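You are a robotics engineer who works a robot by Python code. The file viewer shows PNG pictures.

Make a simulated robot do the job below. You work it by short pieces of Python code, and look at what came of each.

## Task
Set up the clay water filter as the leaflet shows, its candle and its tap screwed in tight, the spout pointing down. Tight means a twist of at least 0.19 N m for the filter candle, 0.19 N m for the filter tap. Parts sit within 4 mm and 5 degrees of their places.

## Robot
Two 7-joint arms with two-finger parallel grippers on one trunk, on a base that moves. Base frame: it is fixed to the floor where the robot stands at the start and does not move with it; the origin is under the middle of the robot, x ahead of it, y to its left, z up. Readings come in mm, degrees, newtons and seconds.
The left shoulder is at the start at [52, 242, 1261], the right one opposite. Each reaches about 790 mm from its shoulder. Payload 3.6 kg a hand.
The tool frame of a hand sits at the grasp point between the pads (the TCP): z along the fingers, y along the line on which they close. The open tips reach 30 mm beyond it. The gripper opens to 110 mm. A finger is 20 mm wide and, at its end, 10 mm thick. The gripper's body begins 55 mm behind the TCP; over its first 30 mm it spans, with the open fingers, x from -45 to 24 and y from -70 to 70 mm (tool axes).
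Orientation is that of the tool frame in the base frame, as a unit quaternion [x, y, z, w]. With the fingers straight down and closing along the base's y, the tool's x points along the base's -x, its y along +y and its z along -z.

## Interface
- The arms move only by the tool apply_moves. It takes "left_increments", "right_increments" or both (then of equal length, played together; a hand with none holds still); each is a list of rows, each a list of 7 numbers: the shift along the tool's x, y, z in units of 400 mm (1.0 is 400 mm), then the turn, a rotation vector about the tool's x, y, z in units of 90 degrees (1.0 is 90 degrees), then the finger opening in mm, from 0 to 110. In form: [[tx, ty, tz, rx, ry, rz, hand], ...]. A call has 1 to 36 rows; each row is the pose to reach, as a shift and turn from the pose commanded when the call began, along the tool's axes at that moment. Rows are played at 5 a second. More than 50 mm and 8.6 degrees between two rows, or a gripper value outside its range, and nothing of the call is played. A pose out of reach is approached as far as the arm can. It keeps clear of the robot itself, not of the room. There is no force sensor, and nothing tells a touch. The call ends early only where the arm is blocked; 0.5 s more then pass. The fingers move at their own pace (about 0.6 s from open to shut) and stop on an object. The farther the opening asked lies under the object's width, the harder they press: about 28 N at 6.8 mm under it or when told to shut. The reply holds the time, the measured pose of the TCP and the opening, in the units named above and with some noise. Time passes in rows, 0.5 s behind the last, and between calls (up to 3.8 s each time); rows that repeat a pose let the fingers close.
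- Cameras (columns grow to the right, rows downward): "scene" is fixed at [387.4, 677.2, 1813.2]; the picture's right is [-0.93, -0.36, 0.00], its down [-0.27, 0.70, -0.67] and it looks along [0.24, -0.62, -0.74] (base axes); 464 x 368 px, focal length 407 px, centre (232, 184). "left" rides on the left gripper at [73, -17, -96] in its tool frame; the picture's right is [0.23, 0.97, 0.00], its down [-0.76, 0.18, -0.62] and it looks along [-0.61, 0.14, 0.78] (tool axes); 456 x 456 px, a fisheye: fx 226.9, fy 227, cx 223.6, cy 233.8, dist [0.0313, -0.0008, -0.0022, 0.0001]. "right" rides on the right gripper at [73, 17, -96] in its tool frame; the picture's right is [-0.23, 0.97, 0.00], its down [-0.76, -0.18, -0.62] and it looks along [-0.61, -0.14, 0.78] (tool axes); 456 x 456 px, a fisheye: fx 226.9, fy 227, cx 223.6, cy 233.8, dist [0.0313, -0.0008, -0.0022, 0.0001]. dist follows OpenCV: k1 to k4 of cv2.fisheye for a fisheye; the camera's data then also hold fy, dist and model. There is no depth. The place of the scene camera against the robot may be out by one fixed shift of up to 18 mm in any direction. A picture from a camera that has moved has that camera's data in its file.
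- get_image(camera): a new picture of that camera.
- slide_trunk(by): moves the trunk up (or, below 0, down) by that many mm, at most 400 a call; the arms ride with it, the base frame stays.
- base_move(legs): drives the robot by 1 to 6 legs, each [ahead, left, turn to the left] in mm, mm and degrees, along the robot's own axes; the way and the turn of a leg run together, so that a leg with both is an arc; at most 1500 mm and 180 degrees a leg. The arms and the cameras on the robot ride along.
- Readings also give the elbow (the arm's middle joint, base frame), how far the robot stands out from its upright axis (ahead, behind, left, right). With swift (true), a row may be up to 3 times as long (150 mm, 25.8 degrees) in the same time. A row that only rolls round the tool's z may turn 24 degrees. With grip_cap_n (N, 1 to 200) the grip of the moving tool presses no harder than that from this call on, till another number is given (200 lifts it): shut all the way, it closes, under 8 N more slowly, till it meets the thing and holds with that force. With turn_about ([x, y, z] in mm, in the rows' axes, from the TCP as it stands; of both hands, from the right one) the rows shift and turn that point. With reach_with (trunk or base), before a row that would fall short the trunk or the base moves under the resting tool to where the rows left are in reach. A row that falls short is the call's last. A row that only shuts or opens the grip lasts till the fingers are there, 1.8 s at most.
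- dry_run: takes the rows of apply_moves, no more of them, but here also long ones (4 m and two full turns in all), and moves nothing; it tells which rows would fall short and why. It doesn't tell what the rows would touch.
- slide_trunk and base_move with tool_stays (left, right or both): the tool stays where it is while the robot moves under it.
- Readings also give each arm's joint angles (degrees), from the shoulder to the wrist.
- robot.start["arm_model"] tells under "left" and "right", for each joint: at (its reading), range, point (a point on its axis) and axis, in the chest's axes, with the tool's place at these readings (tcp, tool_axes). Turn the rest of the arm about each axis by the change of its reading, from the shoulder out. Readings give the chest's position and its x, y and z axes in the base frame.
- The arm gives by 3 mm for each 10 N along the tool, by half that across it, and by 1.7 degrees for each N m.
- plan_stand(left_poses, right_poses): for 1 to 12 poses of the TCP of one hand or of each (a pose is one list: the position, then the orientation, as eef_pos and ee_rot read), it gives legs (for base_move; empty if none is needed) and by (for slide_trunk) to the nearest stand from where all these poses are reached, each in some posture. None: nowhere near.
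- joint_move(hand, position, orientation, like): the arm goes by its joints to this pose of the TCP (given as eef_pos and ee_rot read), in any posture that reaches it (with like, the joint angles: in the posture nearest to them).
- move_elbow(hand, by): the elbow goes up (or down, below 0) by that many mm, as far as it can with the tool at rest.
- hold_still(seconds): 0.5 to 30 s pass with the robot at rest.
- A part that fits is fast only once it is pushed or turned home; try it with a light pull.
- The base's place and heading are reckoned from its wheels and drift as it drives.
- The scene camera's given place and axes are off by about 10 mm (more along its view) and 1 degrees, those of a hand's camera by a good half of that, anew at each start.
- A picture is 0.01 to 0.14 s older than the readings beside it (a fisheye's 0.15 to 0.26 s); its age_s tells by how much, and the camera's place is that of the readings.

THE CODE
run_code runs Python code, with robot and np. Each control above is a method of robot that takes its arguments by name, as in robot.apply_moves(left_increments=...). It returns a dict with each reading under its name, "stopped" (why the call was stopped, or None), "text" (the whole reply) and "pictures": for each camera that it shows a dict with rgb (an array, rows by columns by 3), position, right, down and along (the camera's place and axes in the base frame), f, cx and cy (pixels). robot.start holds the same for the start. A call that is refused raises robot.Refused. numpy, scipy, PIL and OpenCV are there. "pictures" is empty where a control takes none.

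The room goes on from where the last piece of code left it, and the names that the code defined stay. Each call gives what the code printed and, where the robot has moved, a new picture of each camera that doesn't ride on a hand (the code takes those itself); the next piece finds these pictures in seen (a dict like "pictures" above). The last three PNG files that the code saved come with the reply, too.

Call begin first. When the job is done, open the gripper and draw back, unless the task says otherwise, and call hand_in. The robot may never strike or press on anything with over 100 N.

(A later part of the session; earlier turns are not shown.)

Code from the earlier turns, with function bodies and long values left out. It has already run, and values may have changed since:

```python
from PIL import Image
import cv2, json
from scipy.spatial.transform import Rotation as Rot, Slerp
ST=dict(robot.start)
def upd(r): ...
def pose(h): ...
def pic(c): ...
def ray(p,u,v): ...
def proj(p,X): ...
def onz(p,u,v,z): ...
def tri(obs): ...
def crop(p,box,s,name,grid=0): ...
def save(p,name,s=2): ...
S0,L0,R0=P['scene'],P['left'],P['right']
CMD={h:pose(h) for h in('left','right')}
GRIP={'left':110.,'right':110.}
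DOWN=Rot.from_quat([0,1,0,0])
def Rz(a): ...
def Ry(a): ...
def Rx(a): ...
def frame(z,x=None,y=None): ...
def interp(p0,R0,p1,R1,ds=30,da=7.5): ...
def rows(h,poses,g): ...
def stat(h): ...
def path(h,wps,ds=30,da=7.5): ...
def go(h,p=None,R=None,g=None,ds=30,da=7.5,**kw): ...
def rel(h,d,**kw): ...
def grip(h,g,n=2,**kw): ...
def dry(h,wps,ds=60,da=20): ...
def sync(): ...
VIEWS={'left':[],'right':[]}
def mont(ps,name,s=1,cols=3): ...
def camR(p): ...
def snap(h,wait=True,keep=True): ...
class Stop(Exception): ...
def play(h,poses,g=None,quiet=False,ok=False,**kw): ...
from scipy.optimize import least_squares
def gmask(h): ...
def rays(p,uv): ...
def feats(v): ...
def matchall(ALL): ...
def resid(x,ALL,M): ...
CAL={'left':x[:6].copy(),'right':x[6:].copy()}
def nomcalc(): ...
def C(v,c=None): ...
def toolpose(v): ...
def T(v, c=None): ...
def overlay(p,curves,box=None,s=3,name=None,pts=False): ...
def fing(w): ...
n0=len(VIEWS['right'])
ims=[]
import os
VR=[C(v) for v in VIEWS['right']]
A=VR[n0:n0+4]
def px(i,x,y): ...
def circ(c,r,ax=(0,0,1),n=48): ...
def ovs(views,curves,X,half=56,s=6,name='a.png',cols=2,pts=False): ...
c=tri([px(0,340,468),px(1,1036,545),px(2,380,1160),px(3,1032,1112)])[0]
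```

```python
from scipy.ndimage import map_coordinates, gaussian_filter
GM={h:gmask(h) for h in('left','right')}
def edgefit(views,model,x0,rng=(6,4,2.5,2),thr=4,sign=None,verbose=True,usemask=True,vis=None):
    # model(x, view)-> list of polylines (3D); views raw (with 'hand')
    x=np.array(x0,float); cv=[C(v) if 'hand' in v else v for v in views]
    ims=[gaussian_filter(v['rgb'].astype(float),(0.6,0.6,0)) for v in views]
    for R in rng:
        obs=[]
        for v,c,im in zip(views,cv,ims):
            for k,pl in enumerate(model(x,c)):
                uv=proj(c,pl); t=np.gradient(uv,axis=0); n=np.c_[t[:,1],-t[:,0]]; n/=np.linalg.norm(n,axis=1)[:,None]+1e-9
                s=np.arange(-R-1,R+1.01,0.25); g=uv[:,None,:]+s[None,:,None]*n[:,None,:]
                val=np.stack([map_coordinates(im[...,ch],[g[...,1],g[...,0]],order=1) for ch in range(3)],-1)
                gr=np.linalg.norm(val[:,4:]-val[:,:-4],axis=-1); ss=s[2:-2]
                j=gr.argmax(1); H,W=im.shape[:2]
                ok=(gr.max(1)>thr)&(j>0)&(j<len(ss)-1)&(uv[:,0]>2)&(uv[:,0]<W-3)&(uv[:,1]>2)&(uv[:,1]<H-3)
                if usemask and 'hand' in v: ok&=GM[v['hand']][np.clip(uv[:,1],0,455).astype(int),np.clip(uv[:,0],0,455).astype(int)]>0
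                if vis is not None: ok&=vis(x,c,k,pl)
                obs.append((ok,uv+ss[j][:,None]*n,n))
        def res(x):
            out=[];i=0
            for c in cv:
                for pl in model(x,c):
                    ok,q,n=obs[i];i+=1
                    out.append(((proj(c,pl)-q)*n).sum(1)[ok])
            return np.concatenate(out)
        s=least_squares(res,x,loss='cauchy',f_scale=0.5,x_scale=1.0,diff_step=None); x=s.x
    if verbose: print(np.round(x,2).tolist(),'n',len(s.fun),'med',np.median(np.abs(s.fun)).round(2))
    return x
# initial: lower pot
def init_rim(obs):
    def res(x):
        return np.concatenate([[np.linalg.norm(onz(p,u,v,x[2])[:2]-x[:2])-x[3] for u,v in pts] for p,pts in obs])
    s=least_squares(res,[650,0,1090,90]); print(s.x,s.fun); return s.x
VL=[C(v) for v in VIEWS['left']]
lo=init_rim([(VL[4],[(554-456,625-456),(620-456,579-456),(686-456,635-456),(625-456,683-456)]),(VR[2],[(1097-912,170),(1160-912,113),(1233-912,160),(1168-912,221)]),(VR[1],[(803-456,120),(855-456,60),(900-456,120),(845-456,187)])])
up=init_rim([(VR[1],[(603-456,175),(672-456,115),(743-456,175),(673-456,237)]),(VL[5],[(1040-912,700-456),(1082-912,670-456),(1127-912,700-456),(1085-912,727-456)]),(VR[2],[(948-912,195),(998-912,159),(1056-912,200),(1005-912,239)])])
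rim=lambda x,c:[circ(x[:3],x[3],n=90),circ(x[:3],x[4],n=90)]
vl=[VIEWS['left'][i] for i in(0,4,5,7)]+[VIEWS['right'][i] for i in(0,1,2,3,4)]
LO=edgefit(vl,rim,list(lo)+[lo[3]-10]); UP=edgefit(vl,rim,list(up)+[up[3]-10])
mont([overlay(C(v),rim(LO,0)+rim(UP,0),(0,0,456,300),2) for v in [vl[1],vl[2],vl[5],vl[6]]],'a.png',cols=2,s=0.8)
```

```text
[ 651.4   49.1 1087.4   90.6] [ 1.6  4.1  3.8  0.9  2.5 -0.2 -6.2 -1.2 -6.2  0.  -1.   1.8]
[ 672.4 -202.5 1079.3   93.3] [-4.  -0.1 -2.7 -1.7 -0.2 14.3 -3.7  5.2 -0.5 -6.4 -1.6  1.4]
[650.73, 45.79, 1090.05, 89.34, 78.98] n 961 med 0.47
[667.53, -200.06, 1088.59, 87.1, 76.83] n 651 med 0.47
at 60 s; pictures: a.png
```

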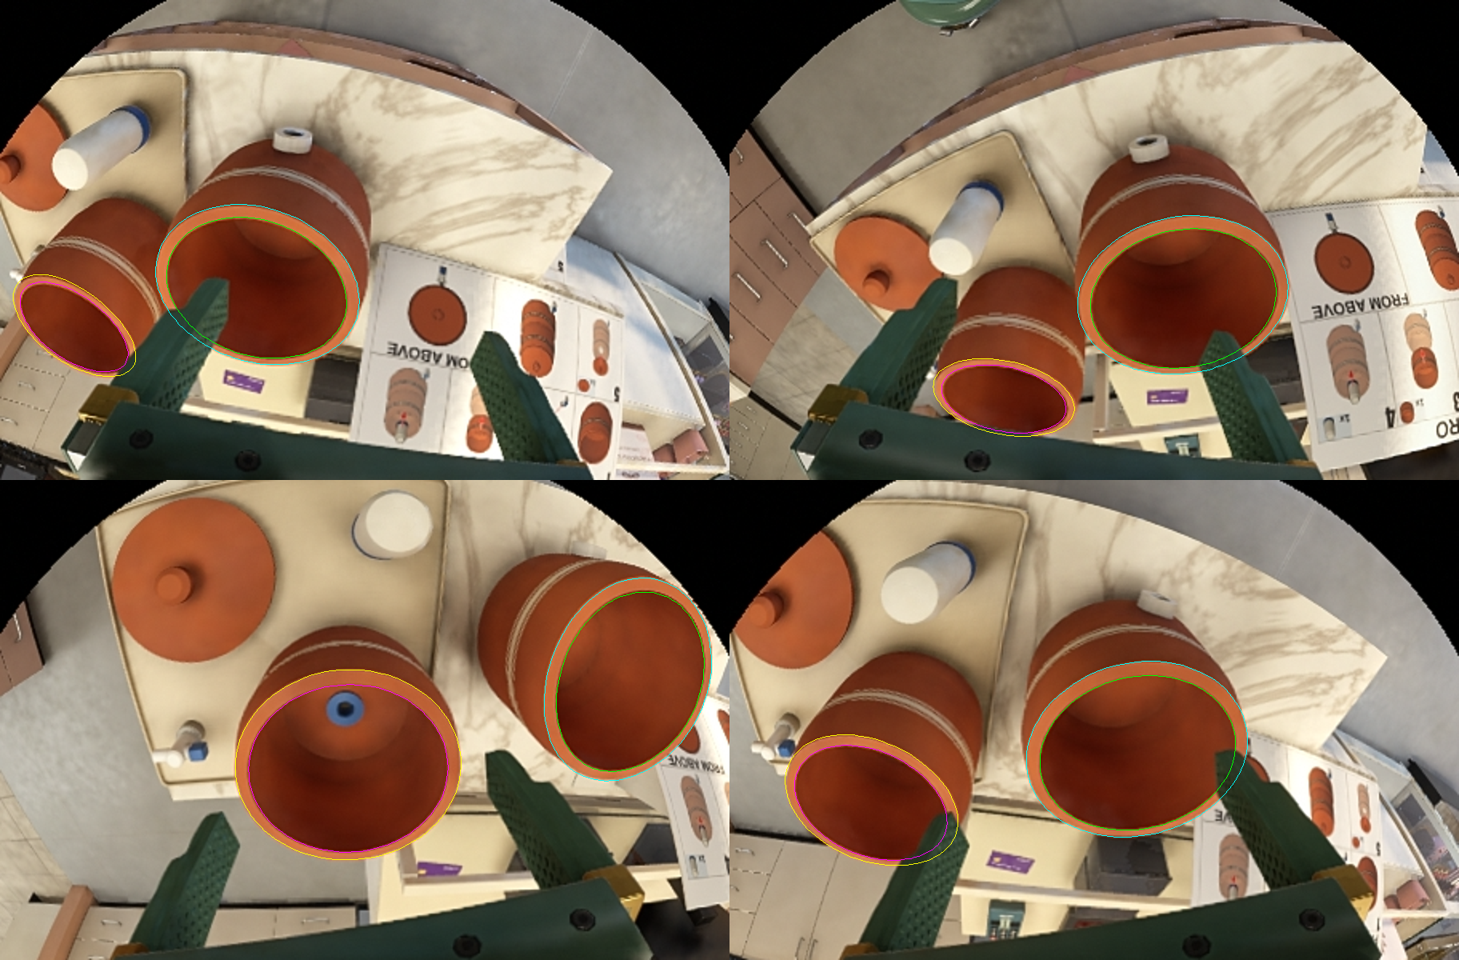

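```python
n1=len(VIEWS['right'])
go('right',[590,-390,1130],Rz(-40)*Ry(-5)*DOWN)
for p,a in [([570,-350,1160],-90),([540,-300,1170],-150),([520,-330,1170],-210),([560,-350,1150],-255),([600,-370,1130],-290)]:
    go('right',p,Rz(a)*DOWN); snap('right')
mont(VIEWS['right'][n1:],'a.png')
```

```text
right pos [ 589.  -389.3 1130.2] err [-1.   0.7  0.2] rot err [-0.2 -0.1 -0.2] grip 109.8 J [121, 39, -130, 62, -93, 92, -153] t 61.2
right pos [ 568.  -349.3 1160.4] err [-2.   0.7  0.4] rot err [ 0.1 -0.2 -0.3] grip 109.8 J [123, 39, -124, 66, -96, 102, -102] t 63.0
right pos [ 539.5 -301.4 1171.6] err [-0.5 -1.4  1.6] rot err [-0.1 -0.1 -0.1] grip 109.8 J [125, 41, -120, 79, -99, 103, -31] t 65.8
right pos [ 517.9 -331.6 1171.6] err [-2.1 -1.6  1.6] rot err [ 0.2 -0.3 -0. ] grip 109.8 J [128, 47, -121, 84, -101, 104, 28] t 68.2
right pos [ 560.1 -350.2 1151.3] err [ 0.1 -0.2  1.3] rot err [ 0.2  0.1 -0.3] grip 109.8 J [120, 42, -119, 70, -102, 104, 65] t 70.5
right pos [ 598.1 -370.2 1130.1] err [-1.9 -0.2  0.1] rot err [ 0.1  0.1 -0.1] grip 109.8 J [113, 36, -117, 52, -101, 105, 89] t 72.5
at 73 s; pictures: scene, a.png
```

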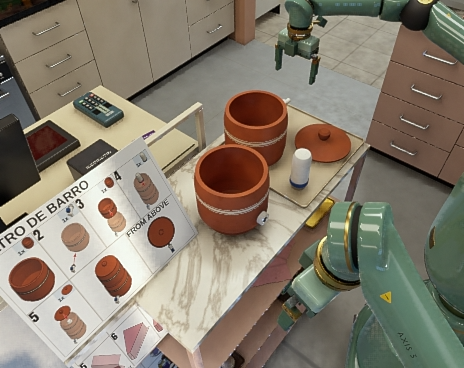

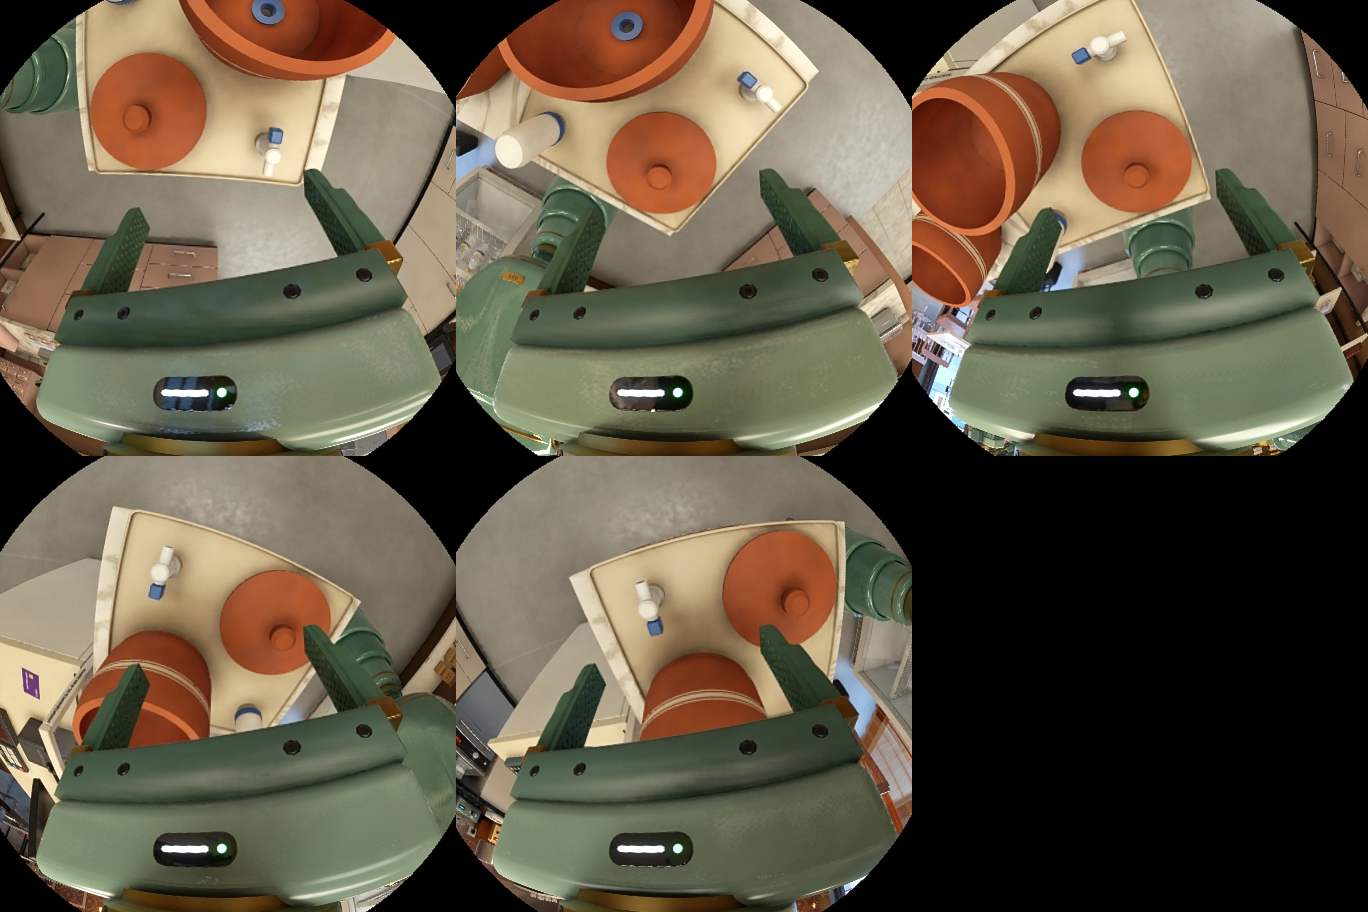

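```python
nomcalc()
ALL=VIEWS['left']+[v for i,v in enumerate(VIEWS['right']) if i not in(5,6)]
for v in ALL:
    if 'uv' not in v: feats(v)
M=matchall(ALL)
x=np.r_[CAL['left'],CAL['right']]
for fs in (1,0.4):
    s=least_squares(resid,x,args=(ALL,M),loss='cauchy',f_scale=fs); x=s.x
    print(np.round(x,2).tolist(),np.median(np.abs(s.fun)),len(s.fun))
CAL={'left':x[:6].copy(),'right':x[6:].copy()}
B=VIEWS['right'][n1:]
lidv=[VIEWS['right'][i] for i in(0,1,4,8)]+B
LID=edgefit(lidv,lambda x,c:[circ(x[:3],x[3],n=90)],[480,-296,935,82],rng=(10,6,4,2.5,2))
KN=edgefit(lidv,lambda x,c:[circ(x[:3],x[3],n=30)],[478,-296,972,15],rng=(4,2.5,2),thr=2)
tv=VIEWS['right'][n0:n0+4]+B
TP=edgefit(tv,lambda x,c:[circ(x[:3],x[3],n=30)],[628.4,-385,991,10.5],rng=(2.5,2,1.5),thr=2)
ovs([C(v) for v in B]+[C(lidv[0])],[circ(LID[:3],LID[3]),circ(KN[:3],KN[3])],LID[:3],75,3,'a.png',3)
ovs([C(v) for v in tv],[circ(TP[:3],TP[3]),circ([TP[0],TP[1],942],16)],[630,-383,965],37,6,'b.png',3)
```

```text
[1.79, 3.24, -8.22, -0.19, -0.13, 0.49, 1.48, 3.47, -2.68, -0.48, 0.04, 0.85] 0.30439653877248635 7047
[1.73, 3.28, -8.18, -0.19, -0.09, 0.46, 1.41, 3.54, -2.38, -0.48, 0.07, 0.82] 0.2997476246499238 7047
[473.56, -292.19, 941.31, 86.4] n 672 med 0.5
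[473.68, -291.86, 978.13, 15.97] n 254 med 0.56
[626.34, -382.14, 992.54, 10.43] n 214 med 0.6
at 73 s; pictures: a.png, b.png
```

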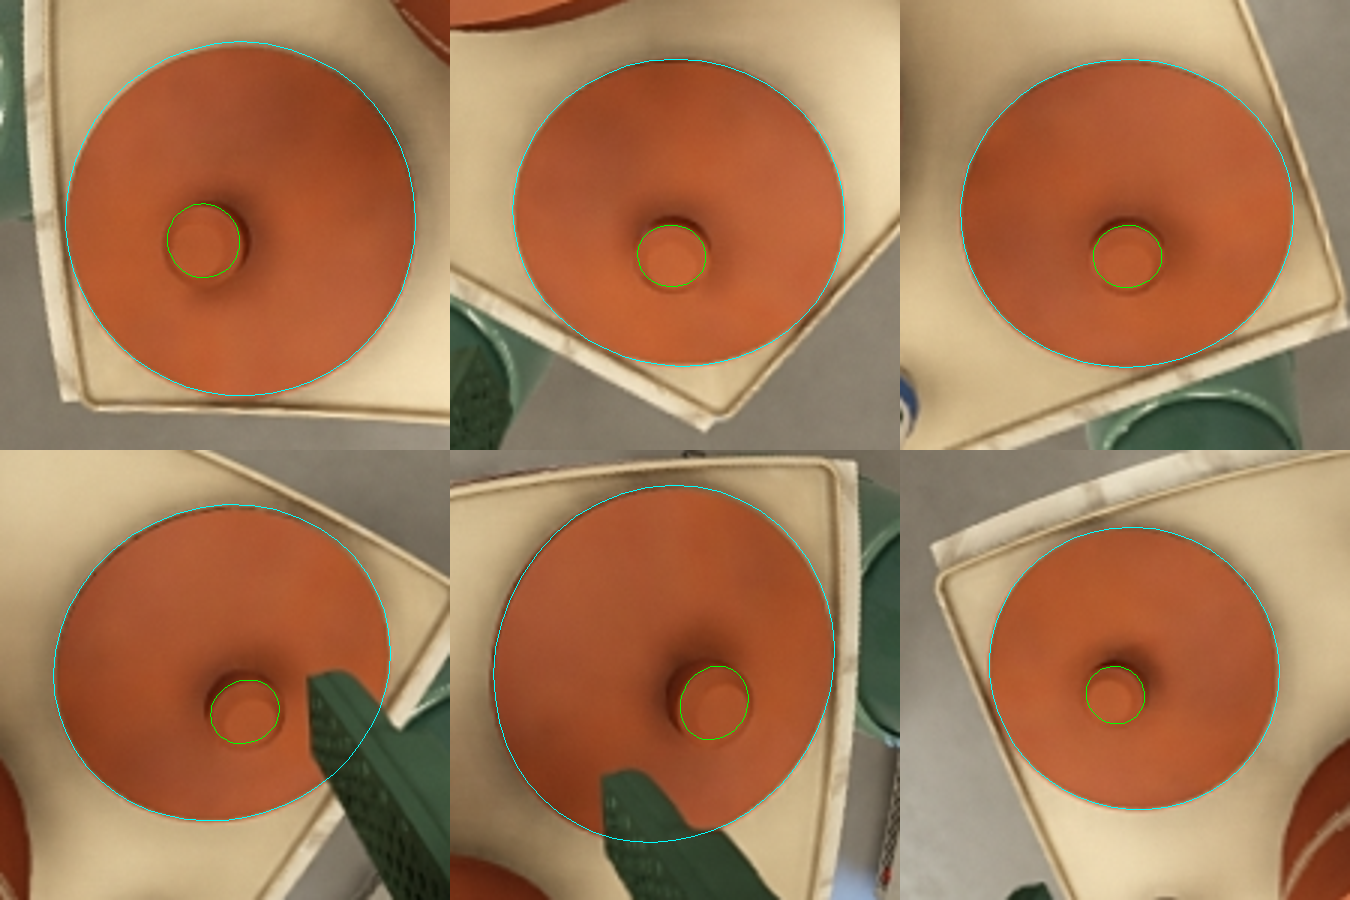

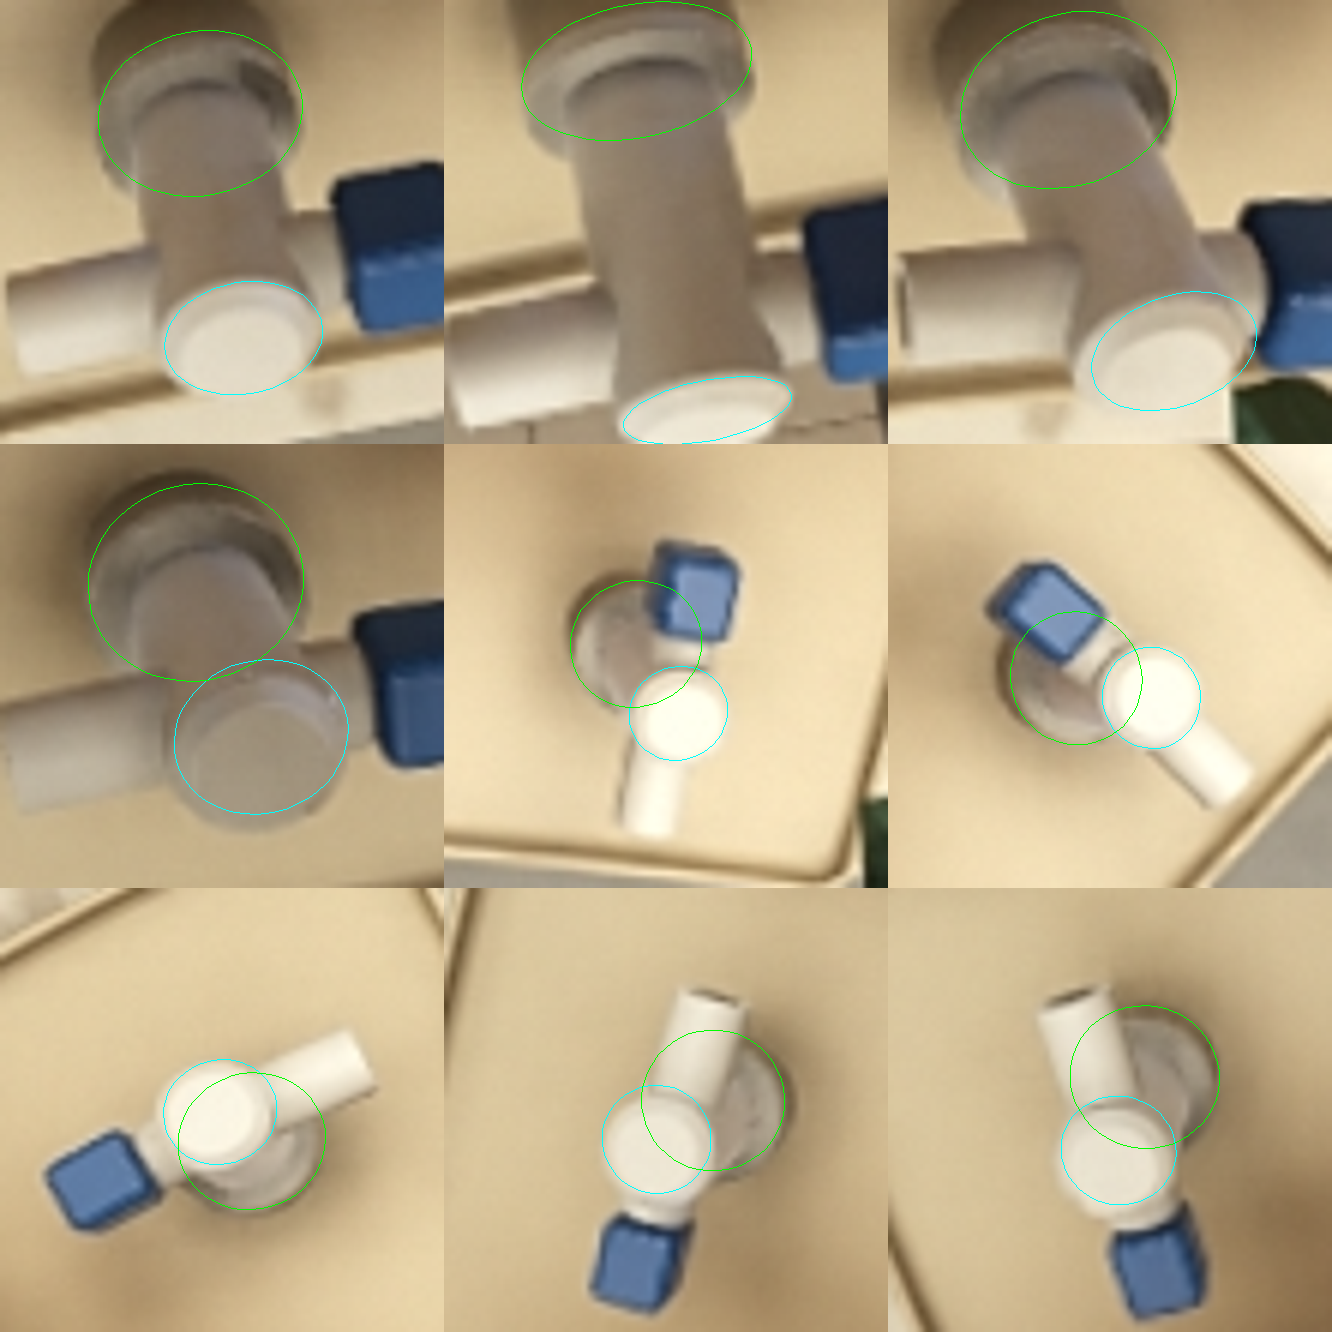

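```python
Rg=Rz(70)*DOWN
go('right',[627,-382.3,1050],Rg,g=55)
v=snap('right',keep=False); tp,tR=toolpose(v); print(tp,(tR*Rg.inv()).as_rotvec(degrees=True))
go('right',CMD['right'][0]+[626.4,-382.3,1010]-tp,Rg)
v=snap('right',keep=False); tp,tR=toolpose(v); print(tp,(tR*Rg.inv()).as_rotvec(degrees=True))
overlay(C(v),[circ(TP[:3],TP[3]),circ([TP[0],TP[1],945],16),[tp+tR.apply([0,0,-20]),tp+tR.apply([0,0,90])]],(130,100,330,300),5,'a.png')
```

```text
right pos [ 623.8 -380.4 1050.4] err [-3.2  1.9  0.4] rot err [-0.1 -0.2  0. ] grip 55.4 J [101, 30, -115, 38, -99, 97, 85] t 74.1
[ 624.2 -379.6 1049.8] [-0.2 -0.2  0. ]
right pos [ 627.2 -385.  1010.4] err [-2.  -0.   0.2] rot err [ 0. -0.  0.] grip 55.4 J [96, 27, -114, 30, -98, 94, 82] t 75.4
[ 628.  -383.4 1010.4] [ 0.  -0.1 -0. ]
at 76 s; pictures: scene, a.png
```

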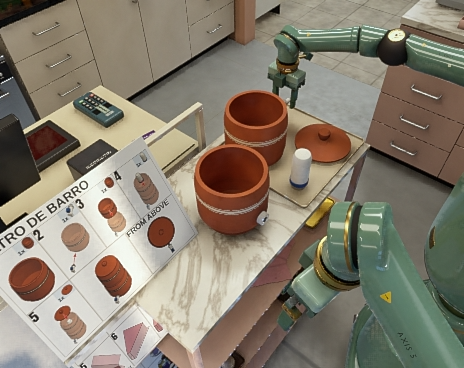

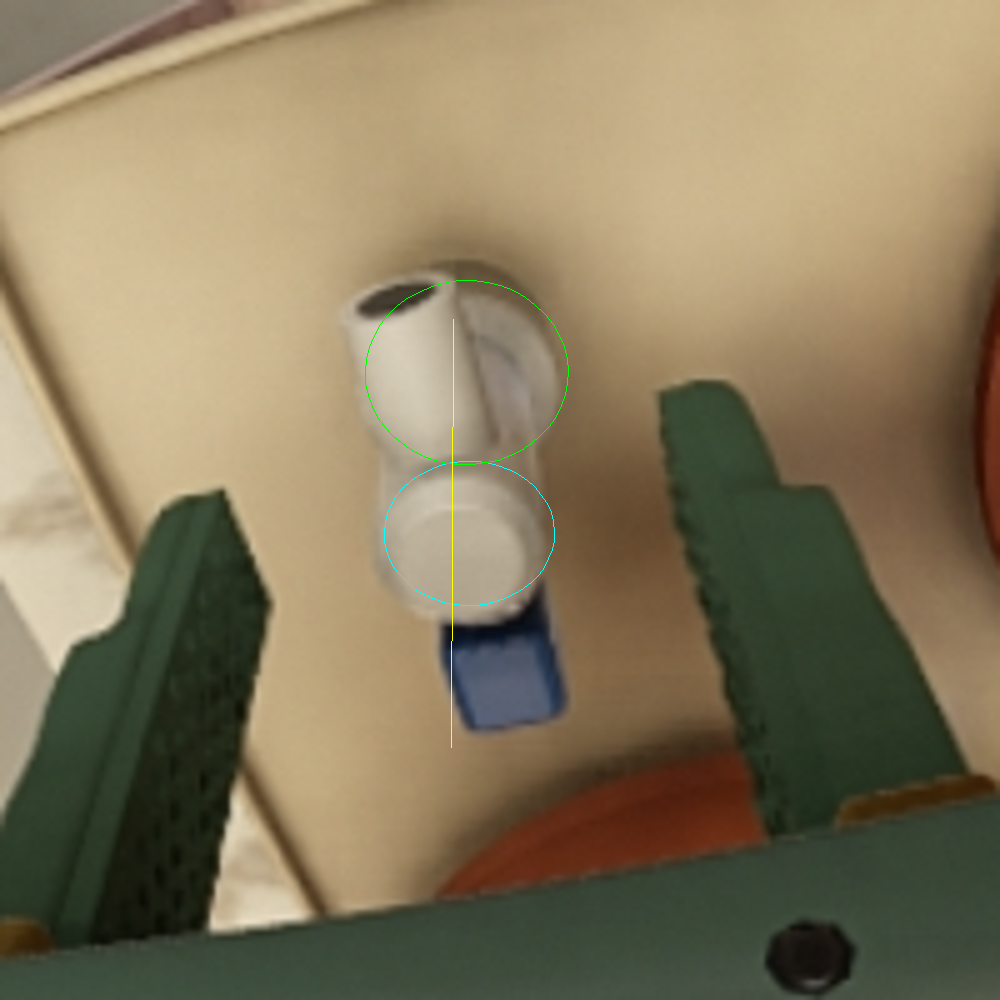

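```python
def here(h):
    v=snap(h,keep=False); tp,tR=toolpose(v); print('true',tp,'rot vs cmd',(tR*CMD[h][1].inv()).as_rotvec(degrees=True)); return v,tp,tR
rel('right',[-0.8,1.8,-24],ds=12)
v0,tp,tR=here('right')
grip('right',30); grip('right',0,4,grip_cap_n=200)
v1,tp1,tR1=here('right')
mont([overlay(C(v),[[tp+tR.apply([0,0,-20]),tp+tR.apply([0,0,90])]],(150,120,300,290),4) for v in(v0,v1)],'a.png',cols=2)
```

```text
right pos [ 626.6 -383.2  986.1] err [-1.8 -0.  -0.1] rot err [ 0. -0.  0.] grip 55.4 J [92, 26, -113, 28, -97, 92, 82] t 77.0
true [ 628.4 -381.8  986.9] rot vs cmd [ 0.  -0.1 -0. ]
right pos [ 626.9 -383.5  985.8] err [-1.5 -0.3 -0.4] rot err [ 0. -0.  0.] grip 30.5 J [92, 26, -113, 27, -97, 92, 82] t 78.2
right pos [ 626.5 -383.7  986.2] err [-1.9 -0.5 -0. ] rot err [-0.1  0.1  0. ] grip 20.9 J [92, 26, -113, 27, -97, 92, 82] t 79.4
true [ 628.4 -382.   986.7] rot vs cmd [ 0. -0. -0.]
at 80 s; pictures: scene, a.png
```

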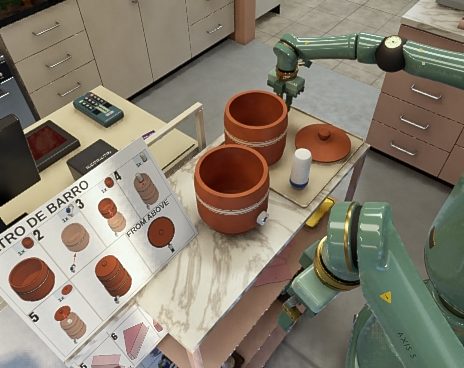

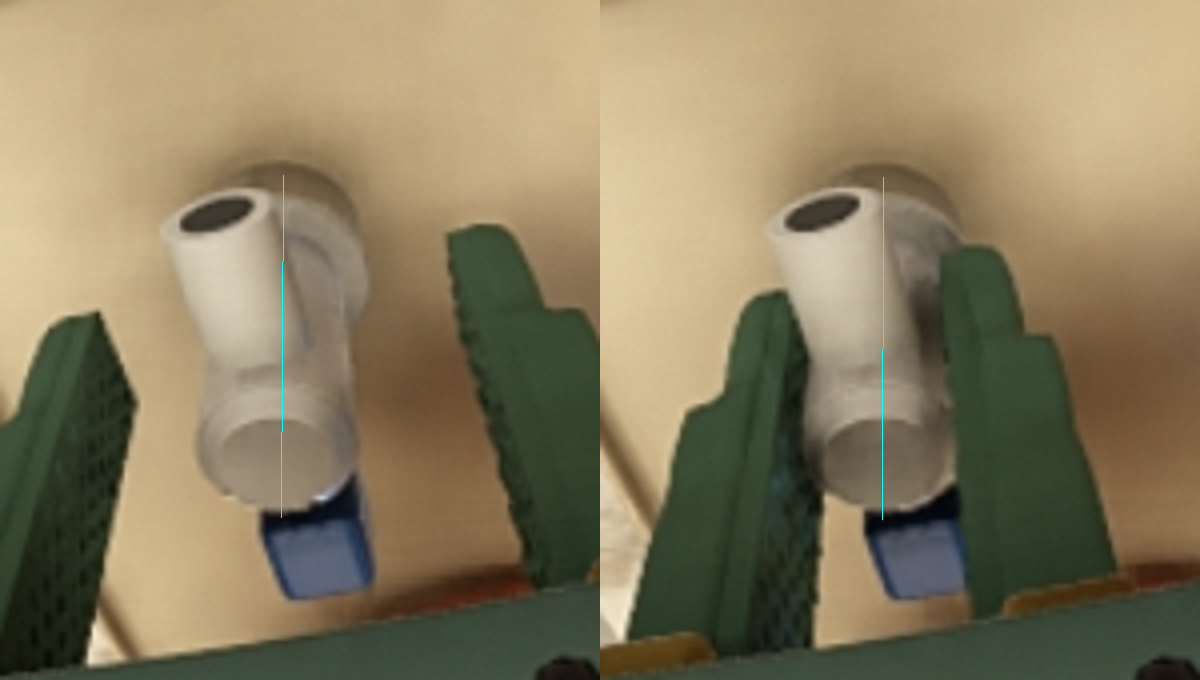

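```python
TAPgrasp=(tp1.copy(),tR1)
rel('right',[0,0,35],ds=6)
v2,tp,tR=here('right')
rel('right',[-20,0,110],ds=20)
v3,tp,tR=here('right')
mont([overlay(C(v),[],(150,70,300,290),4) for v in(v2,v3)],'a.png',cols=2)
```

```text
right pos [ 626.7 -382.5 1021.3] err [-1.7  0.7  0.1] rot err [-0.1  0.1  0. ] grip 20.9 J [97, 28, -114, 32, -98, 95, 83] t 81.6
true [ 627.8 -382.5 1020.3] rot vs cmd [0.  0.  0.1]
right pos [ 607.6 -383.4 1132.3] err [-0.8 -0.2  1.1] rot err [ 0. -0.  0.] grip 20.9 J [112, 34, -117, 45, -102, 106, 84] t 83.7
true [ 607.7 -381.7 1132.1] rot vs cmd [ 0. -0.  0.]
at 84 s; pictures: scene, a.png
```

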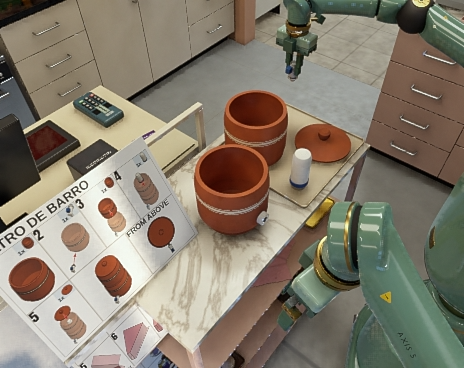

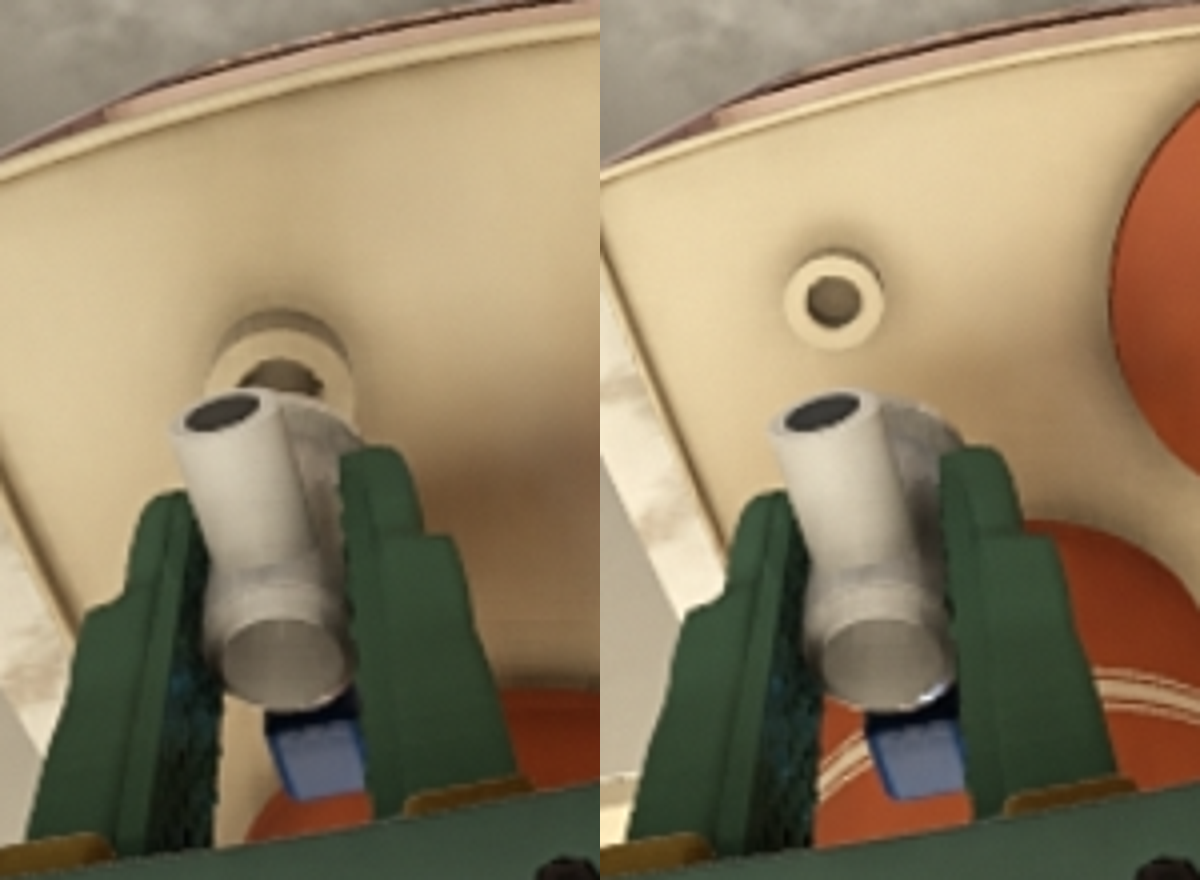

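```python
def topview(v,z,xr=(-900,1100),yr=(-1000,1500),res=4):
    xs=np.arange(xr[1],xr[0],-res);ys=np.arange(yr[1],yr[0],-res)
    X,Y=np.meshgrid(xs,ys,indexing='ij'); uv=proj(v,np.c_[X.ravel(),Y.ravel(),np.full(X.size,z)]).reshape(*X.shape,2).astype(np.float32)
    im=cv2.remap(v['rgb'],uv[...,0],uv[...,1],cv2.INTER_LINEAR)
    for a in range(-2000,2000,500):
        cv2.line(im,(0,int((xr[1]-a)/res)),(im.shape[1],int((xr[1]-a)/res)),(0,255,255) if a else (255,0,0),1)
        cv2.line(im,(int((yr[1]-a)/res),0),(int((yr[1]-a)/res),im.shape[0]),(0,255,255) if a else (255,0,0),1)
    return im
VL=[C(v) for v in VIEWS['left']]
mont([topview(VL[6],0),topview(L0,0),topview(R0,0),topview(VL[7],0)],'a.png',cols=2)
for u,w in[(100,60),(200,143),(300,170)]: pass
print(onz(VL[7],755-456,1057-912,920),onz(VL[7],600-456,1058-912,920))
print(tri([(VL[3],274,647-456),(VL[4],839-456,563-456),(VL[6],299,927-912),(VL[2],1260-912,181)]))
B=[C(v) for v in VIEWS['right'][n1:]]
print(tri([(B[0],88,170),(B[1],670-456,236),(B[2],1210-912,200),(B[3],360,601-456),(B[4],845-456,522-456)]))
```

```text
[594.2 434.  920. ] [504.4 128.  920. ]
(array([601.9, 428.8, 918.4]), [2.3, 2.5, 2.3, 4.4])
(array([ 336.8, -344. ,  931.1]), [0.5, 0.4, 2.9, 1.8, 0.3])
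at 84 s; pictures: a.png
```

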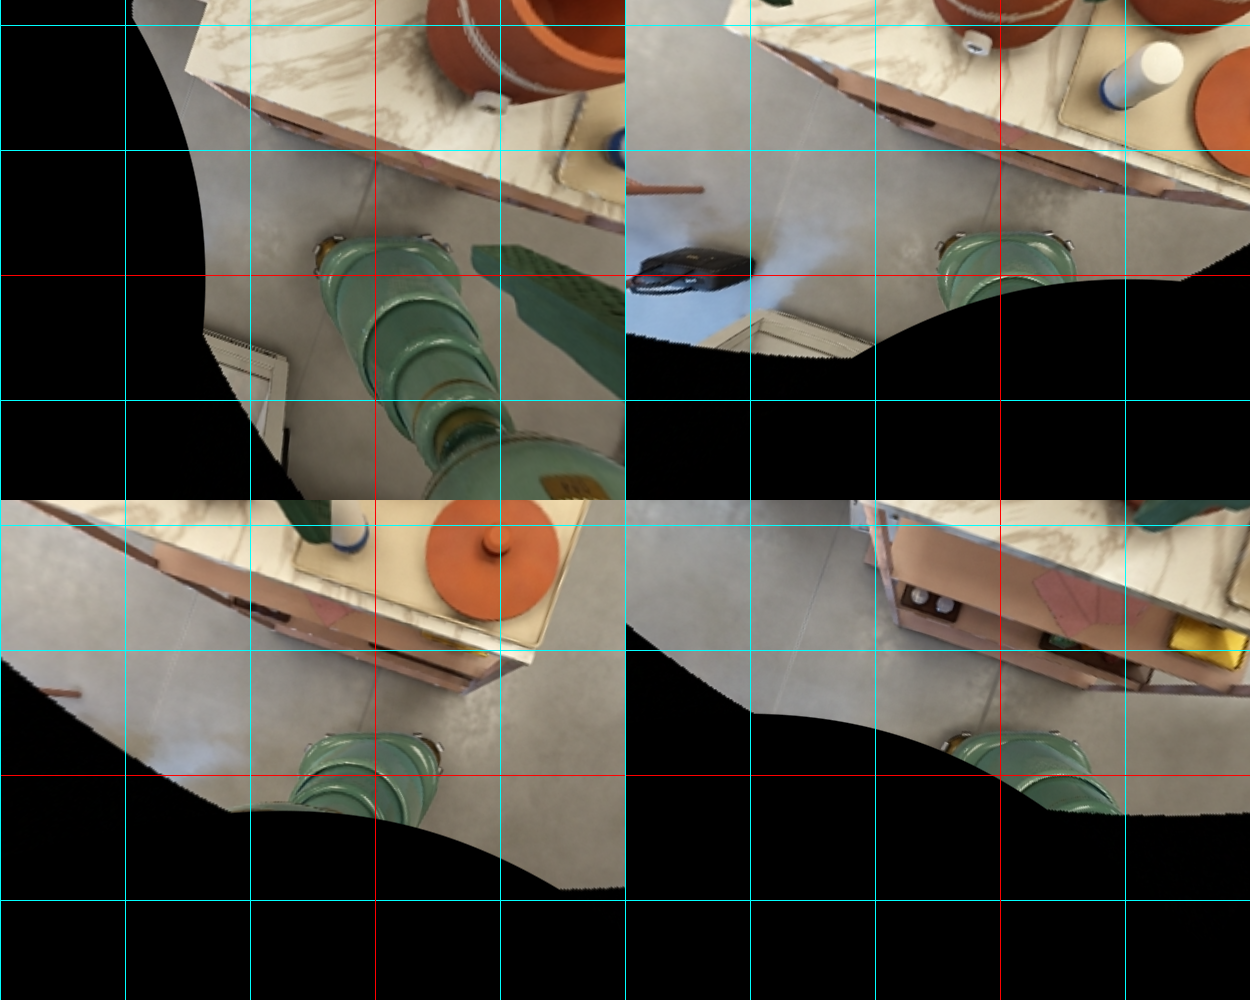

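```python
Rf=Ry(-90)*Rz(70)*DOWN
wps=[([480,-330,1200],Ry(-30)*Rz(70)*DOWN),([480,-200,1200],Rf)]
dry('right',wps)
play('right',path('right',wps))
print(ST['text'])
```

```text
7 rows: right hand would fall short: row 6, 7 (row 6: joint 5, 7 at its end (1 is at the shoulder); short by 31.0 mm and 15.0 degrees; another posture of the arm reaches the last pose; with reach_with the robot looks for a place from which the rows are in reach)
STOP None 
 time_s: 86.8
left_eef_pos: [383.3, 381.5, 1246.3]
left_ee_rot: [0.26, 0.962, -0.024, 0.086]
left_grip_width: 110.1
left_joint angles: [121.6, 77.4, -86.3, 112.5, 154.7, -132.1, 56.9]
left_elbow: [136.3, 539.6, 1307.0]
right_eef_pos: [479.7, -263.8, 1202.0]
right_ee_rot: [-0.495, 0.707, -0.289, 0.415]
right_grip_width: 20.9
right_joint angles: [125.0, 67.8, -115.1, 139.1, -164.4, 80.3, 172.0]
right_elbow: [181.9, -522.4, 1322.6]
right hand out of reach, approached as far as the arm can: row 11 (row 11: joint 5, 7 at its end (1 is at the shoulder); short by 5.0 mm and 2.0 degrees)
right joints allow a turn about the tool's z of: [0.0, -360.0]
trunk travel left (down, up): [-373.0, 390.0]
robot x, y, heading: [-2.7, 0.2, -0.1]
stands out: [517.0, 270.0, 606.0, 587.0]
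chest position: [31.4, -0.4, 1262.9]
chest axes: [[0.9961, 0.0, -0.0878], [0.0, 1.0, -0.0001], [0.0878, 0.0001, 0.9961]]
right pos [ 479.7 -263.8 1202. ] err [ -0.3 -63.8   2. ] rot err [ 0.1 29.3  0.1] grip 20.9 J [125, 68, -115, 139, -164, 80, 172] t 86.8
Traceback (most recent call last):
  File "code23", line 5, in <module>
    play('right',path('right',wps))
    ~~~~^^^^^^^^^^^^^^^^^^^^^^^^^^^
  File "code9", line 6, in play
    if (r['stopped'] or 'short' in r['text']) and not ok: raise Stop(r['stopped'])
                                                          ^^^^^^^^^^^^^^^^^^^^^^^^
Stop: None
at 87 s; pictures: scene
```

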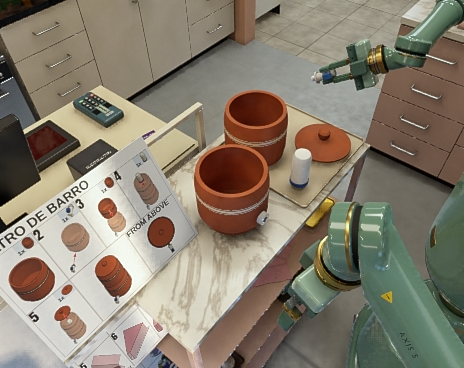

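```python
AM=robot.start['arm_model']
def fk(h,q,full=False):
    m=AM[h]; R=np.eye(3); t=np.zeros(3); pts=[]
    for i in range(7):
        a=np.array(m['axis'][i]);a=a/np.linalg.norm(a);p=np.array(m['point'][i]); pts.append(R@p+t)
        Ri=Rot.from_rotvec(a*np.radians(q[i]-m['at'][i])).as_matrix()
        t=R@(p-Ri@p)+t; R=R@Ri
    P_=R@np.array(m['tcp'])+t; Rt=Rot.from_matrix(R@np.array(m['tool_axes']).T)
    return (P_,Rt,np.array(pts)) if full else (P_,Rt)
def chest(): return np.array(ST['chest position']),Rot.from_matrix(np.array(ST['chest axes']).T)
def fkw(h,q,ch=None):
    c,Rc=ch or chest(); p,R,pts=fk(h,q,True); return c+Rc.apply(p),Rc*R,c+Rc.apply(pts)
for h in('left','right'):
    p,R,pts=fkw(h,ST[h+'_joint angles']); print(p-pose(h)[0],(R*pose(h)[1].inv()).as_rotvec(degrees=True),pts[3],ST[h+'_elbow'])
def ik(h,p,R,q0,ch=None,w=0.02,qref=None):
    c,Rc=ch or chest(); pl=Rc.inv().apply(np.array(p)-c); Rl=Rc.inv()*R; rg=np.array(AM[h]['range']); qref=np.array(q0 if qref is None else qref,float)
    def f(q):
        a,b=fk(h,q); return np.r_[a-pl,(b*Rl.inv()).as_rotvec(degrees=True)*4,w*(q-qref)]
    s=least_squares(f,np.clip(q0,rg[:,0]+1,rg[:,1]-1),bounds=(rg[:,0],rg[:,1]),max_nfev=60)
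    return s.x,np.linalg.norm(s.fun[:6])
def iks(h,p,R,ch=None,n=25,seed=0):
    rs=np.random.RandomState(seed); rg=np.array(AM[h]['range']); out=[]
    for i in range(n):
        q,e=ik(h,p,R,rg[:,0]+(rg[:,1]-rg[:,0])*rs.uniform(.1,.9,7),ch,w=0.005)
        if e<1: out.append(q)
    return out
U=np.array([np.cos(np.radians(-19.5)),np.sin(np.radians(-19.5)),0]); W=np.array([-U[1],U[0],0]); Z=np.array([0,0,1.])
def uw(u,w,z): return u*U+w*W+z*Z
def touw(p): return np.array([p@U,p@W,p[2]])
def chest_at(u,w,hd=-19.5,dz=0): return uw(u,w,1262+dz)+Rz(hd).apply([32,0,0]),Rz(hd)*Ry(5.07)
ch=chest_at(-20,340)
Rs=frame(U,x=-Z)
for q in sorted(iks('right',uw(425,260,975),Rs,ch),key=lambda q:q[2]):
    pts=fkw('right',q,ch)[2]; print(q.round(),'elbow',touw(pts[3]),'wrist',touw(pts[5]))
```

```text
[-1.  -0.7  1.6] [0. 0. 0.] [ 136.2  539.6 1306.1] [136.3, 539.6, 1307.0]
[-1.  -0.5  0.5] [ 0.  -0.   0.1] [ 180.2 -520.9 1321.9] [181.9, -522.4, 1322.6]
[ 31.  27. -79. 112. -31. -94. 119.] elbow [ 164.   -19.3 1002.1] wrist [235.  260.1 975. ]
[  26.   26.  -73.  112.   92.   88. -118.] elbow [142.4 -13.9 989.8] wrist [235. 260. 975.]
[ 23.  25. -70. 112. -39. -85. 111.] elbow [130.8  -9.9 983.7] wrist [235.  260.1 975. ]
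[  20.   24.  -66.  112.   92.   81. -118.] elbow [118.8  -5.2 977.9] wrist [235. 260. 975.]
[ 20.  24. -66. 112. -42. -81. 108.] elbow [117.1  -4.4 977.1] wrist [235.  260.1 975. ]
[ 11.  20. -56. 112. -50. -70. 100.] elbow [ 80.3  15.7 962.2] wrist [235.  260.1 975. ]
[  7.  17. -51. 112. -54. -64.  96.] elbow [ 60.3  29.9 956.1] wrist [235.  260.1 975. ]
[  3.  13. -46. 112. -58. -57.  92.] elbow [ 40.2  47.1 951.4] wrist [235.  260.1 975. ]
[  3.  13. -46. 112. -58. -57.  91.] elbow [ 38.7  48.6 951.2] wrist [235.  260.1 975. ]
[  -1.   10.  -42.  112.   92.   51. -119.] elbow [ 22.9  64.6 949. ] wrist [235. 260. 975.]
[ -5.   4. -35. 112. -67. -42.  82.] elbow [ -1.6  95.1 948.8] wrist [235.  260.1 975. ]
[  -6.    3.  -35.  112.   92.   41. -120.] elbow [ -2.8  96.8 949. ] wrist [235. 260. 975.]
[-11.  -7. -26. 112. -74. -27.  73.] elbow [-31.1 147.1 957.3] wrist [235.  260.1 975.1]
[ -13.   -9.  -24.  112.   92.   23. -121.] elbow [-36.7 160.7 961. ] wrist [235. 260. 975.]
[-16. -16. -19. 112. -80. -14.  65.] elbow [-47.3 195.6 973.1] wrist [235.  260.1 975.1]
[ -16.  -17.  -19.  112.   93.   14. -122.] elbow [-47.5 196.5 973.5] wrist [235.  260.1 975. ]
[ -16.  -18.  -18.  112.   93.   12. -123.] elbow [-49.2 204.4 976.8] wrist [235. 260. 975.]
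[ -16.  -19.  -17.  112.   94.   11. -123.] elbow [-49.6 206.3 977.6] wrist [235. 260. 975.]
[-18. -23. -14. 112. -80.  -6.  57.] elbow [-52.5 227.  987.3] wrist [235.  260.1 975.1]
at 87 s; pictures: none, as the robot has not moved
```

```python
def reach(h,wps,ds=60,da=20):
    ps=path(h,wps,ds,da)
    r=robot.dry_run(**{h+'_increments':rows(h,ps[:36],GRIP[h])})
    if 'every row is in reach' not in r['text']: print(r['text']); return False
    return True
def mv(h,wps,g=None,ds=30,da=7.5,**kw):
    if not reach(h,wps): raise Stop('dry run')
    return play(h,path(h,wps,ds,da),g,**kw)
p,R=CMD['right']
mv('right',[([470,-290,1260],Ry(20)*R*Rz(-60))])
r=upd(robot.base_move(legs=[[0,0,-19.5],[-20,340,0]])); print(r['text']); sync()
```

```text
right pos [ 470.2 -289.8 1261.1] err [0.2 0.2 1.1] rot err [-0.1 -0.3 -0.2] grip 20.9 J [145, 65, -117, 125, -123, 86, 86] t 89.1
time_s: 92.9
left_eef_pos: [583.5, 560.2, 1247.2]
left_ee_rot: [0.419, 0.904, -0.038, 0.08]
left_grip_width: 110.1
left_joint angles: [122.5, 77.2, -86.3, 112.2, 155.9, -133.2, 57.8]
left_elbow: [404.2, 793.2, 1302.1]
right_eef_pos: [442.1, -100.0, 1259.4]
right_ee_rot: [0.769, -0.535, 0.337, -0.093]
right_grip_width: 20.9
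right_joint angles: [145.4, 64.7, -117.4, 124.9, -122.7, 85.6, 85.7]
right_elbow: [77.4, -209.3, 1369.3]
trunk travel left (down, up): [-372.0, 391.0]
robot x, y, heading: [95.6, 325.8, -19.5]
stands out: [506.0, 290.0, 605.0, 585.0]
chest position: [127.1, 318.7, 1258.3]
chest axes: [[0.939, -0.3314, -0.0916], [0.3328, 0.943, 0.0003], [0.0863, -0.0308, 0.9958]]
at 93 s; pictures: scene
```

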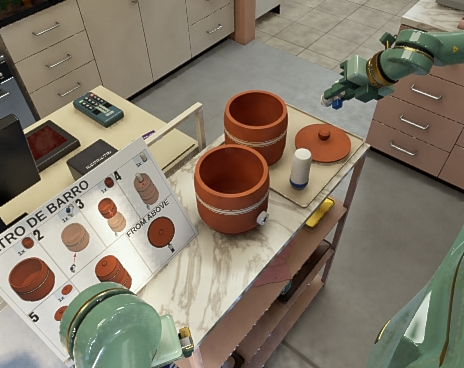

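```python
qs=np.array([31,27,-79,112,-31,-94,0.])
qn=np.array(ST['right_joint angles'])
for pz,tilt in [((430,150,1190),20),((420,130,1200),30),((440,150,1200),30)]:
    d=U*np.cos(np.radians(tilt))-Z*np.sin(np.radians(tilt))
    for xx in (Z,W,-W):
        R=frame(d,x=xx); q,e=ik('right',uw(*pz),R,qs,w=0.01); 
        tr=np.array([touw(fkw('right',qn+(q-qn)*t)[0]) for t in np.linspace(0,1,7)])
        print(pz,tilt,q.round(),round(e,1),'elbow',touw(fkw('right',q)[2][3]))
    print(tr)
```

```text
(430, 150, 1190) 20 [  91.   53.  -85.  144.   58. -113.  -56.] 17.3 elbow [ 242.3 -131.6 1242.5]
(430, 150, 1190) 20 [  99.   53.  -94.  144.   58. -110. -142.] 17.2 elbow [ 242.1 -131.8 1269. ]
(430, 150, 1190) 20 [  78.   52.  -71.  144.   58. -117.   29.] 17.3 elbow [ 241.6 -126.4 1202.9]
[[ 449.3   54.3 1260.1]
 [ 413.5  192.3 1248.1]
 [ 373.7  280.6 1297.7]
 [ 384.9  295.8 1356.4]
 [ 436.1  258.5 1353.7]
 [ 467.   204.  1279.9]
 [ 445.8  153.7 1190.1]]
(420, 130, 1200) 30 [  94.   59.  -77.  144.   77. -111.  -63.] 12.7 elbow [ 220.5 -149.8 1258.2]
(420, 130, 1200) 30 [  98.   59.  -81.  144.   76. -109. -152.] 12.7 elbow [ 218.7 -150.9 1268.7]
(420, 130, 1200) 30 [  79.   55.  -61.  144.   79. -119.   25.] 12.8 elbow [ 227.5 -141.2 1216.2]
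[[ 449.3   54.3 1260.1]
 [ 406.9  196.6 1260.2]
 [ 366.6  278.9 1327.5]
 [ 385.5  280.6 1393.5]
 [ 441.4  233.9 1381.5]
 [ 464.9  179.1 1294.7]
 [ 430.8  131.4 1202. ]]
(440, 150, 1200) 30 [  82.   52.  -66.  142.   76. -120.  -63.] 0.0 elbow [ 243.8 -127.4 1217.8]
(440, 150, 1200) 30 [  91.   54.  -76.  142.   75. -114. -150.] 0.0 elbow [ 240.3 -133.6 1248.4]
(440, 150, 1200) 30 [  70.   47.  -53.  142.   77. -128.   25.] 0.0 elbow [ 247.5 -112.6 1176.2]
[[ 449.3   54.3 1260.1]
 [ 408.3  206.8 1261.4]
 [ 365.7  294.9 1331.8]
 [ 386.   296.9 1400.2]
 [ 445.9  249.4 1385.2]
 [ 471.2  195.6 1293.7]
 [ 440.   150.  1200. ]]
at 93 s; pictures: none, as the robot has not moved
```

```python
def jpath(h,qa,qb,n=7):
    for t in np.linspace(0,1,n):
        p,R,pts=fkw(h,np.array(qa)+(np.array(qb)-np.array(qa))*t); print(' tcp',touw(p),'dir',touw(R.apply([0,0,100])),'wrist',touw(pts[5]),'elbow',touw(pts[3]))
q1=np.array([100,50,-85,125,-60,-40,40.])
jpath('right',qn,q1)
d=U*np.cos(np.radians(10))-Z*np.sin(np.radians(10))
q2,e=ik('right',uw(400,240,1060),frame(d,x=Z),qs,w=0.01); print(q2,e)
jpath('right',q1,q2)
```

```text
tcp [ 449.3   54.3 1260.1] dir [ 65.6   0.2 -75.5] wrist [ 324.6   53.9 1403.5] elbow [ 144.  -169.7 1368.3]
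 tcp [ 458.   132.3 1259.2] dir [ 65.5  31.7 -68.6] wrist [ 333.5   72.  1389.4] elbow [ 165.2 -162.2 1363.1]
 tcp [ 450.4  206.8 1272. ] dir [ 57.6  61.6 -53.8] wrist [ 340.9   89.8 1374.2] elbow [ 186.4 -154.2 1353.7]
 tcp [ 433.5  266.2 1301.2] dir [ 45.7  83.8 -30. ] wrist [ 346.7  106.9 1358. ] elbow [ 206.6 -145.9 1340.3]
 tcp [ 416.8  301.3 1343.3] dir [34.7 93.8  0.9] wrist [ 350.8  123.1 1341.5] elbow [ 225.3 -137.2 1323. ]
 tcp [ 408.8  308.  1389.3] dir [29.2 89.4 33.9] wrist [ 353.4  138.  1324.8] elbow [ 241.7 -128.2 1302. ]
 tcp [ 413.1  287.3 1427.4] dir [30.8 71.6 62.7] wrist [ 354.6  151.3 1308.2] elbow [ 255.1 -118.9 1277.6]
[  46.6   33.5  -83.9  136.     5.5 -120.   -60.4] 0.003262958498687779
 tcp [ 413.1  287.3 1427.4] dir [30.8 71.6 62.7] wrist [ 354.6  151.3 1308.2] elbow [ 255.1 -118.9 1277.6]
 tcp [ 432.3  281.  1387.4] dir [44.8 58.7 67.4] wrist [ 347.1  169.5 1259.2] elbow [ 265.9 -107.9 1242.4]
 tcp [ 450.8  271.7 1334.8] dir [62.8 44.9 63.6] wrist [ 331.5  186.4 1213.8] elbow [ 270.5  -96.5 1204.5]
 tcp [ 461.2  261.6 1270.2] dir [80.2 31.4 50.8] wrist [ 308.8  202.  1173.6] elbow [ 268.1  -84.6 1165.1]
 tcp [ 457.5  252.5 1198.2] dir [93.2 19.2 30.8] wrist [ 280.4  216.1 1139.6] elbow [ 258.6  -72.3 1125.5]
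 tcp [ 436.8  245.2 1125.7] dir [99.4  8.6  6.9] wrist [ 247.9  228.8 1112.6] elbow [ 241.8  -59.6 1087.2]
 tcp [ 400.  240. 1060.] dir [ 98.5   0.  -17.4] wrist [ 212.8  240.  1092.9] elbow [ 218.1  -46.6 1051.4]
at 93 s; pictures: none, as the robot has not moved
```

```python
def jm(h,q=None,p=None,R=None):
    if p is None: p,R,_=fkw(h,q)
    kw={} if q is None else {'like':[float(a) for a in q]}
    r=upd(robot.joint_move(hand=h,position=[float(a) for a in p],orientation=[float(a) for a in R.as_quat()],**kw))
    CMD[h]=(np.array(p,float),R); stat(h)
    if r['stopped']: print(r['text']); CMD[h]=pose(h); raise Stop(r['stopped'])
    return r
jm('right',q1)
q3=q1+(q2-q1)*0.6
jm('right',q3)
print(touw(CMD['right'][0]))
```

```text
Traceback (most recent call last):
  File "code28", line 9, in <module>
    jm('right',q1)
    ~~^^^^^^^^^^^^
  File "code28", line 5, in jm
    r=upd(robot.joint_move(hand=h,position=[float(a) for a in p],orientation=[float(a) for a in R.as_quat()],**kw))
          ~~~~~~~~~~~~~~~~^^^^^^^^^^^^^^^^^^^^^^^^^^^^^^^^^^^^^^^^^^^^^^^^^^^^^^^^^^^^^^^^^^^^^^^^^^^^^^^^^^^^^^^^
Refused: it found no way there; nothing moved
at 93 s; pictures: scene
```

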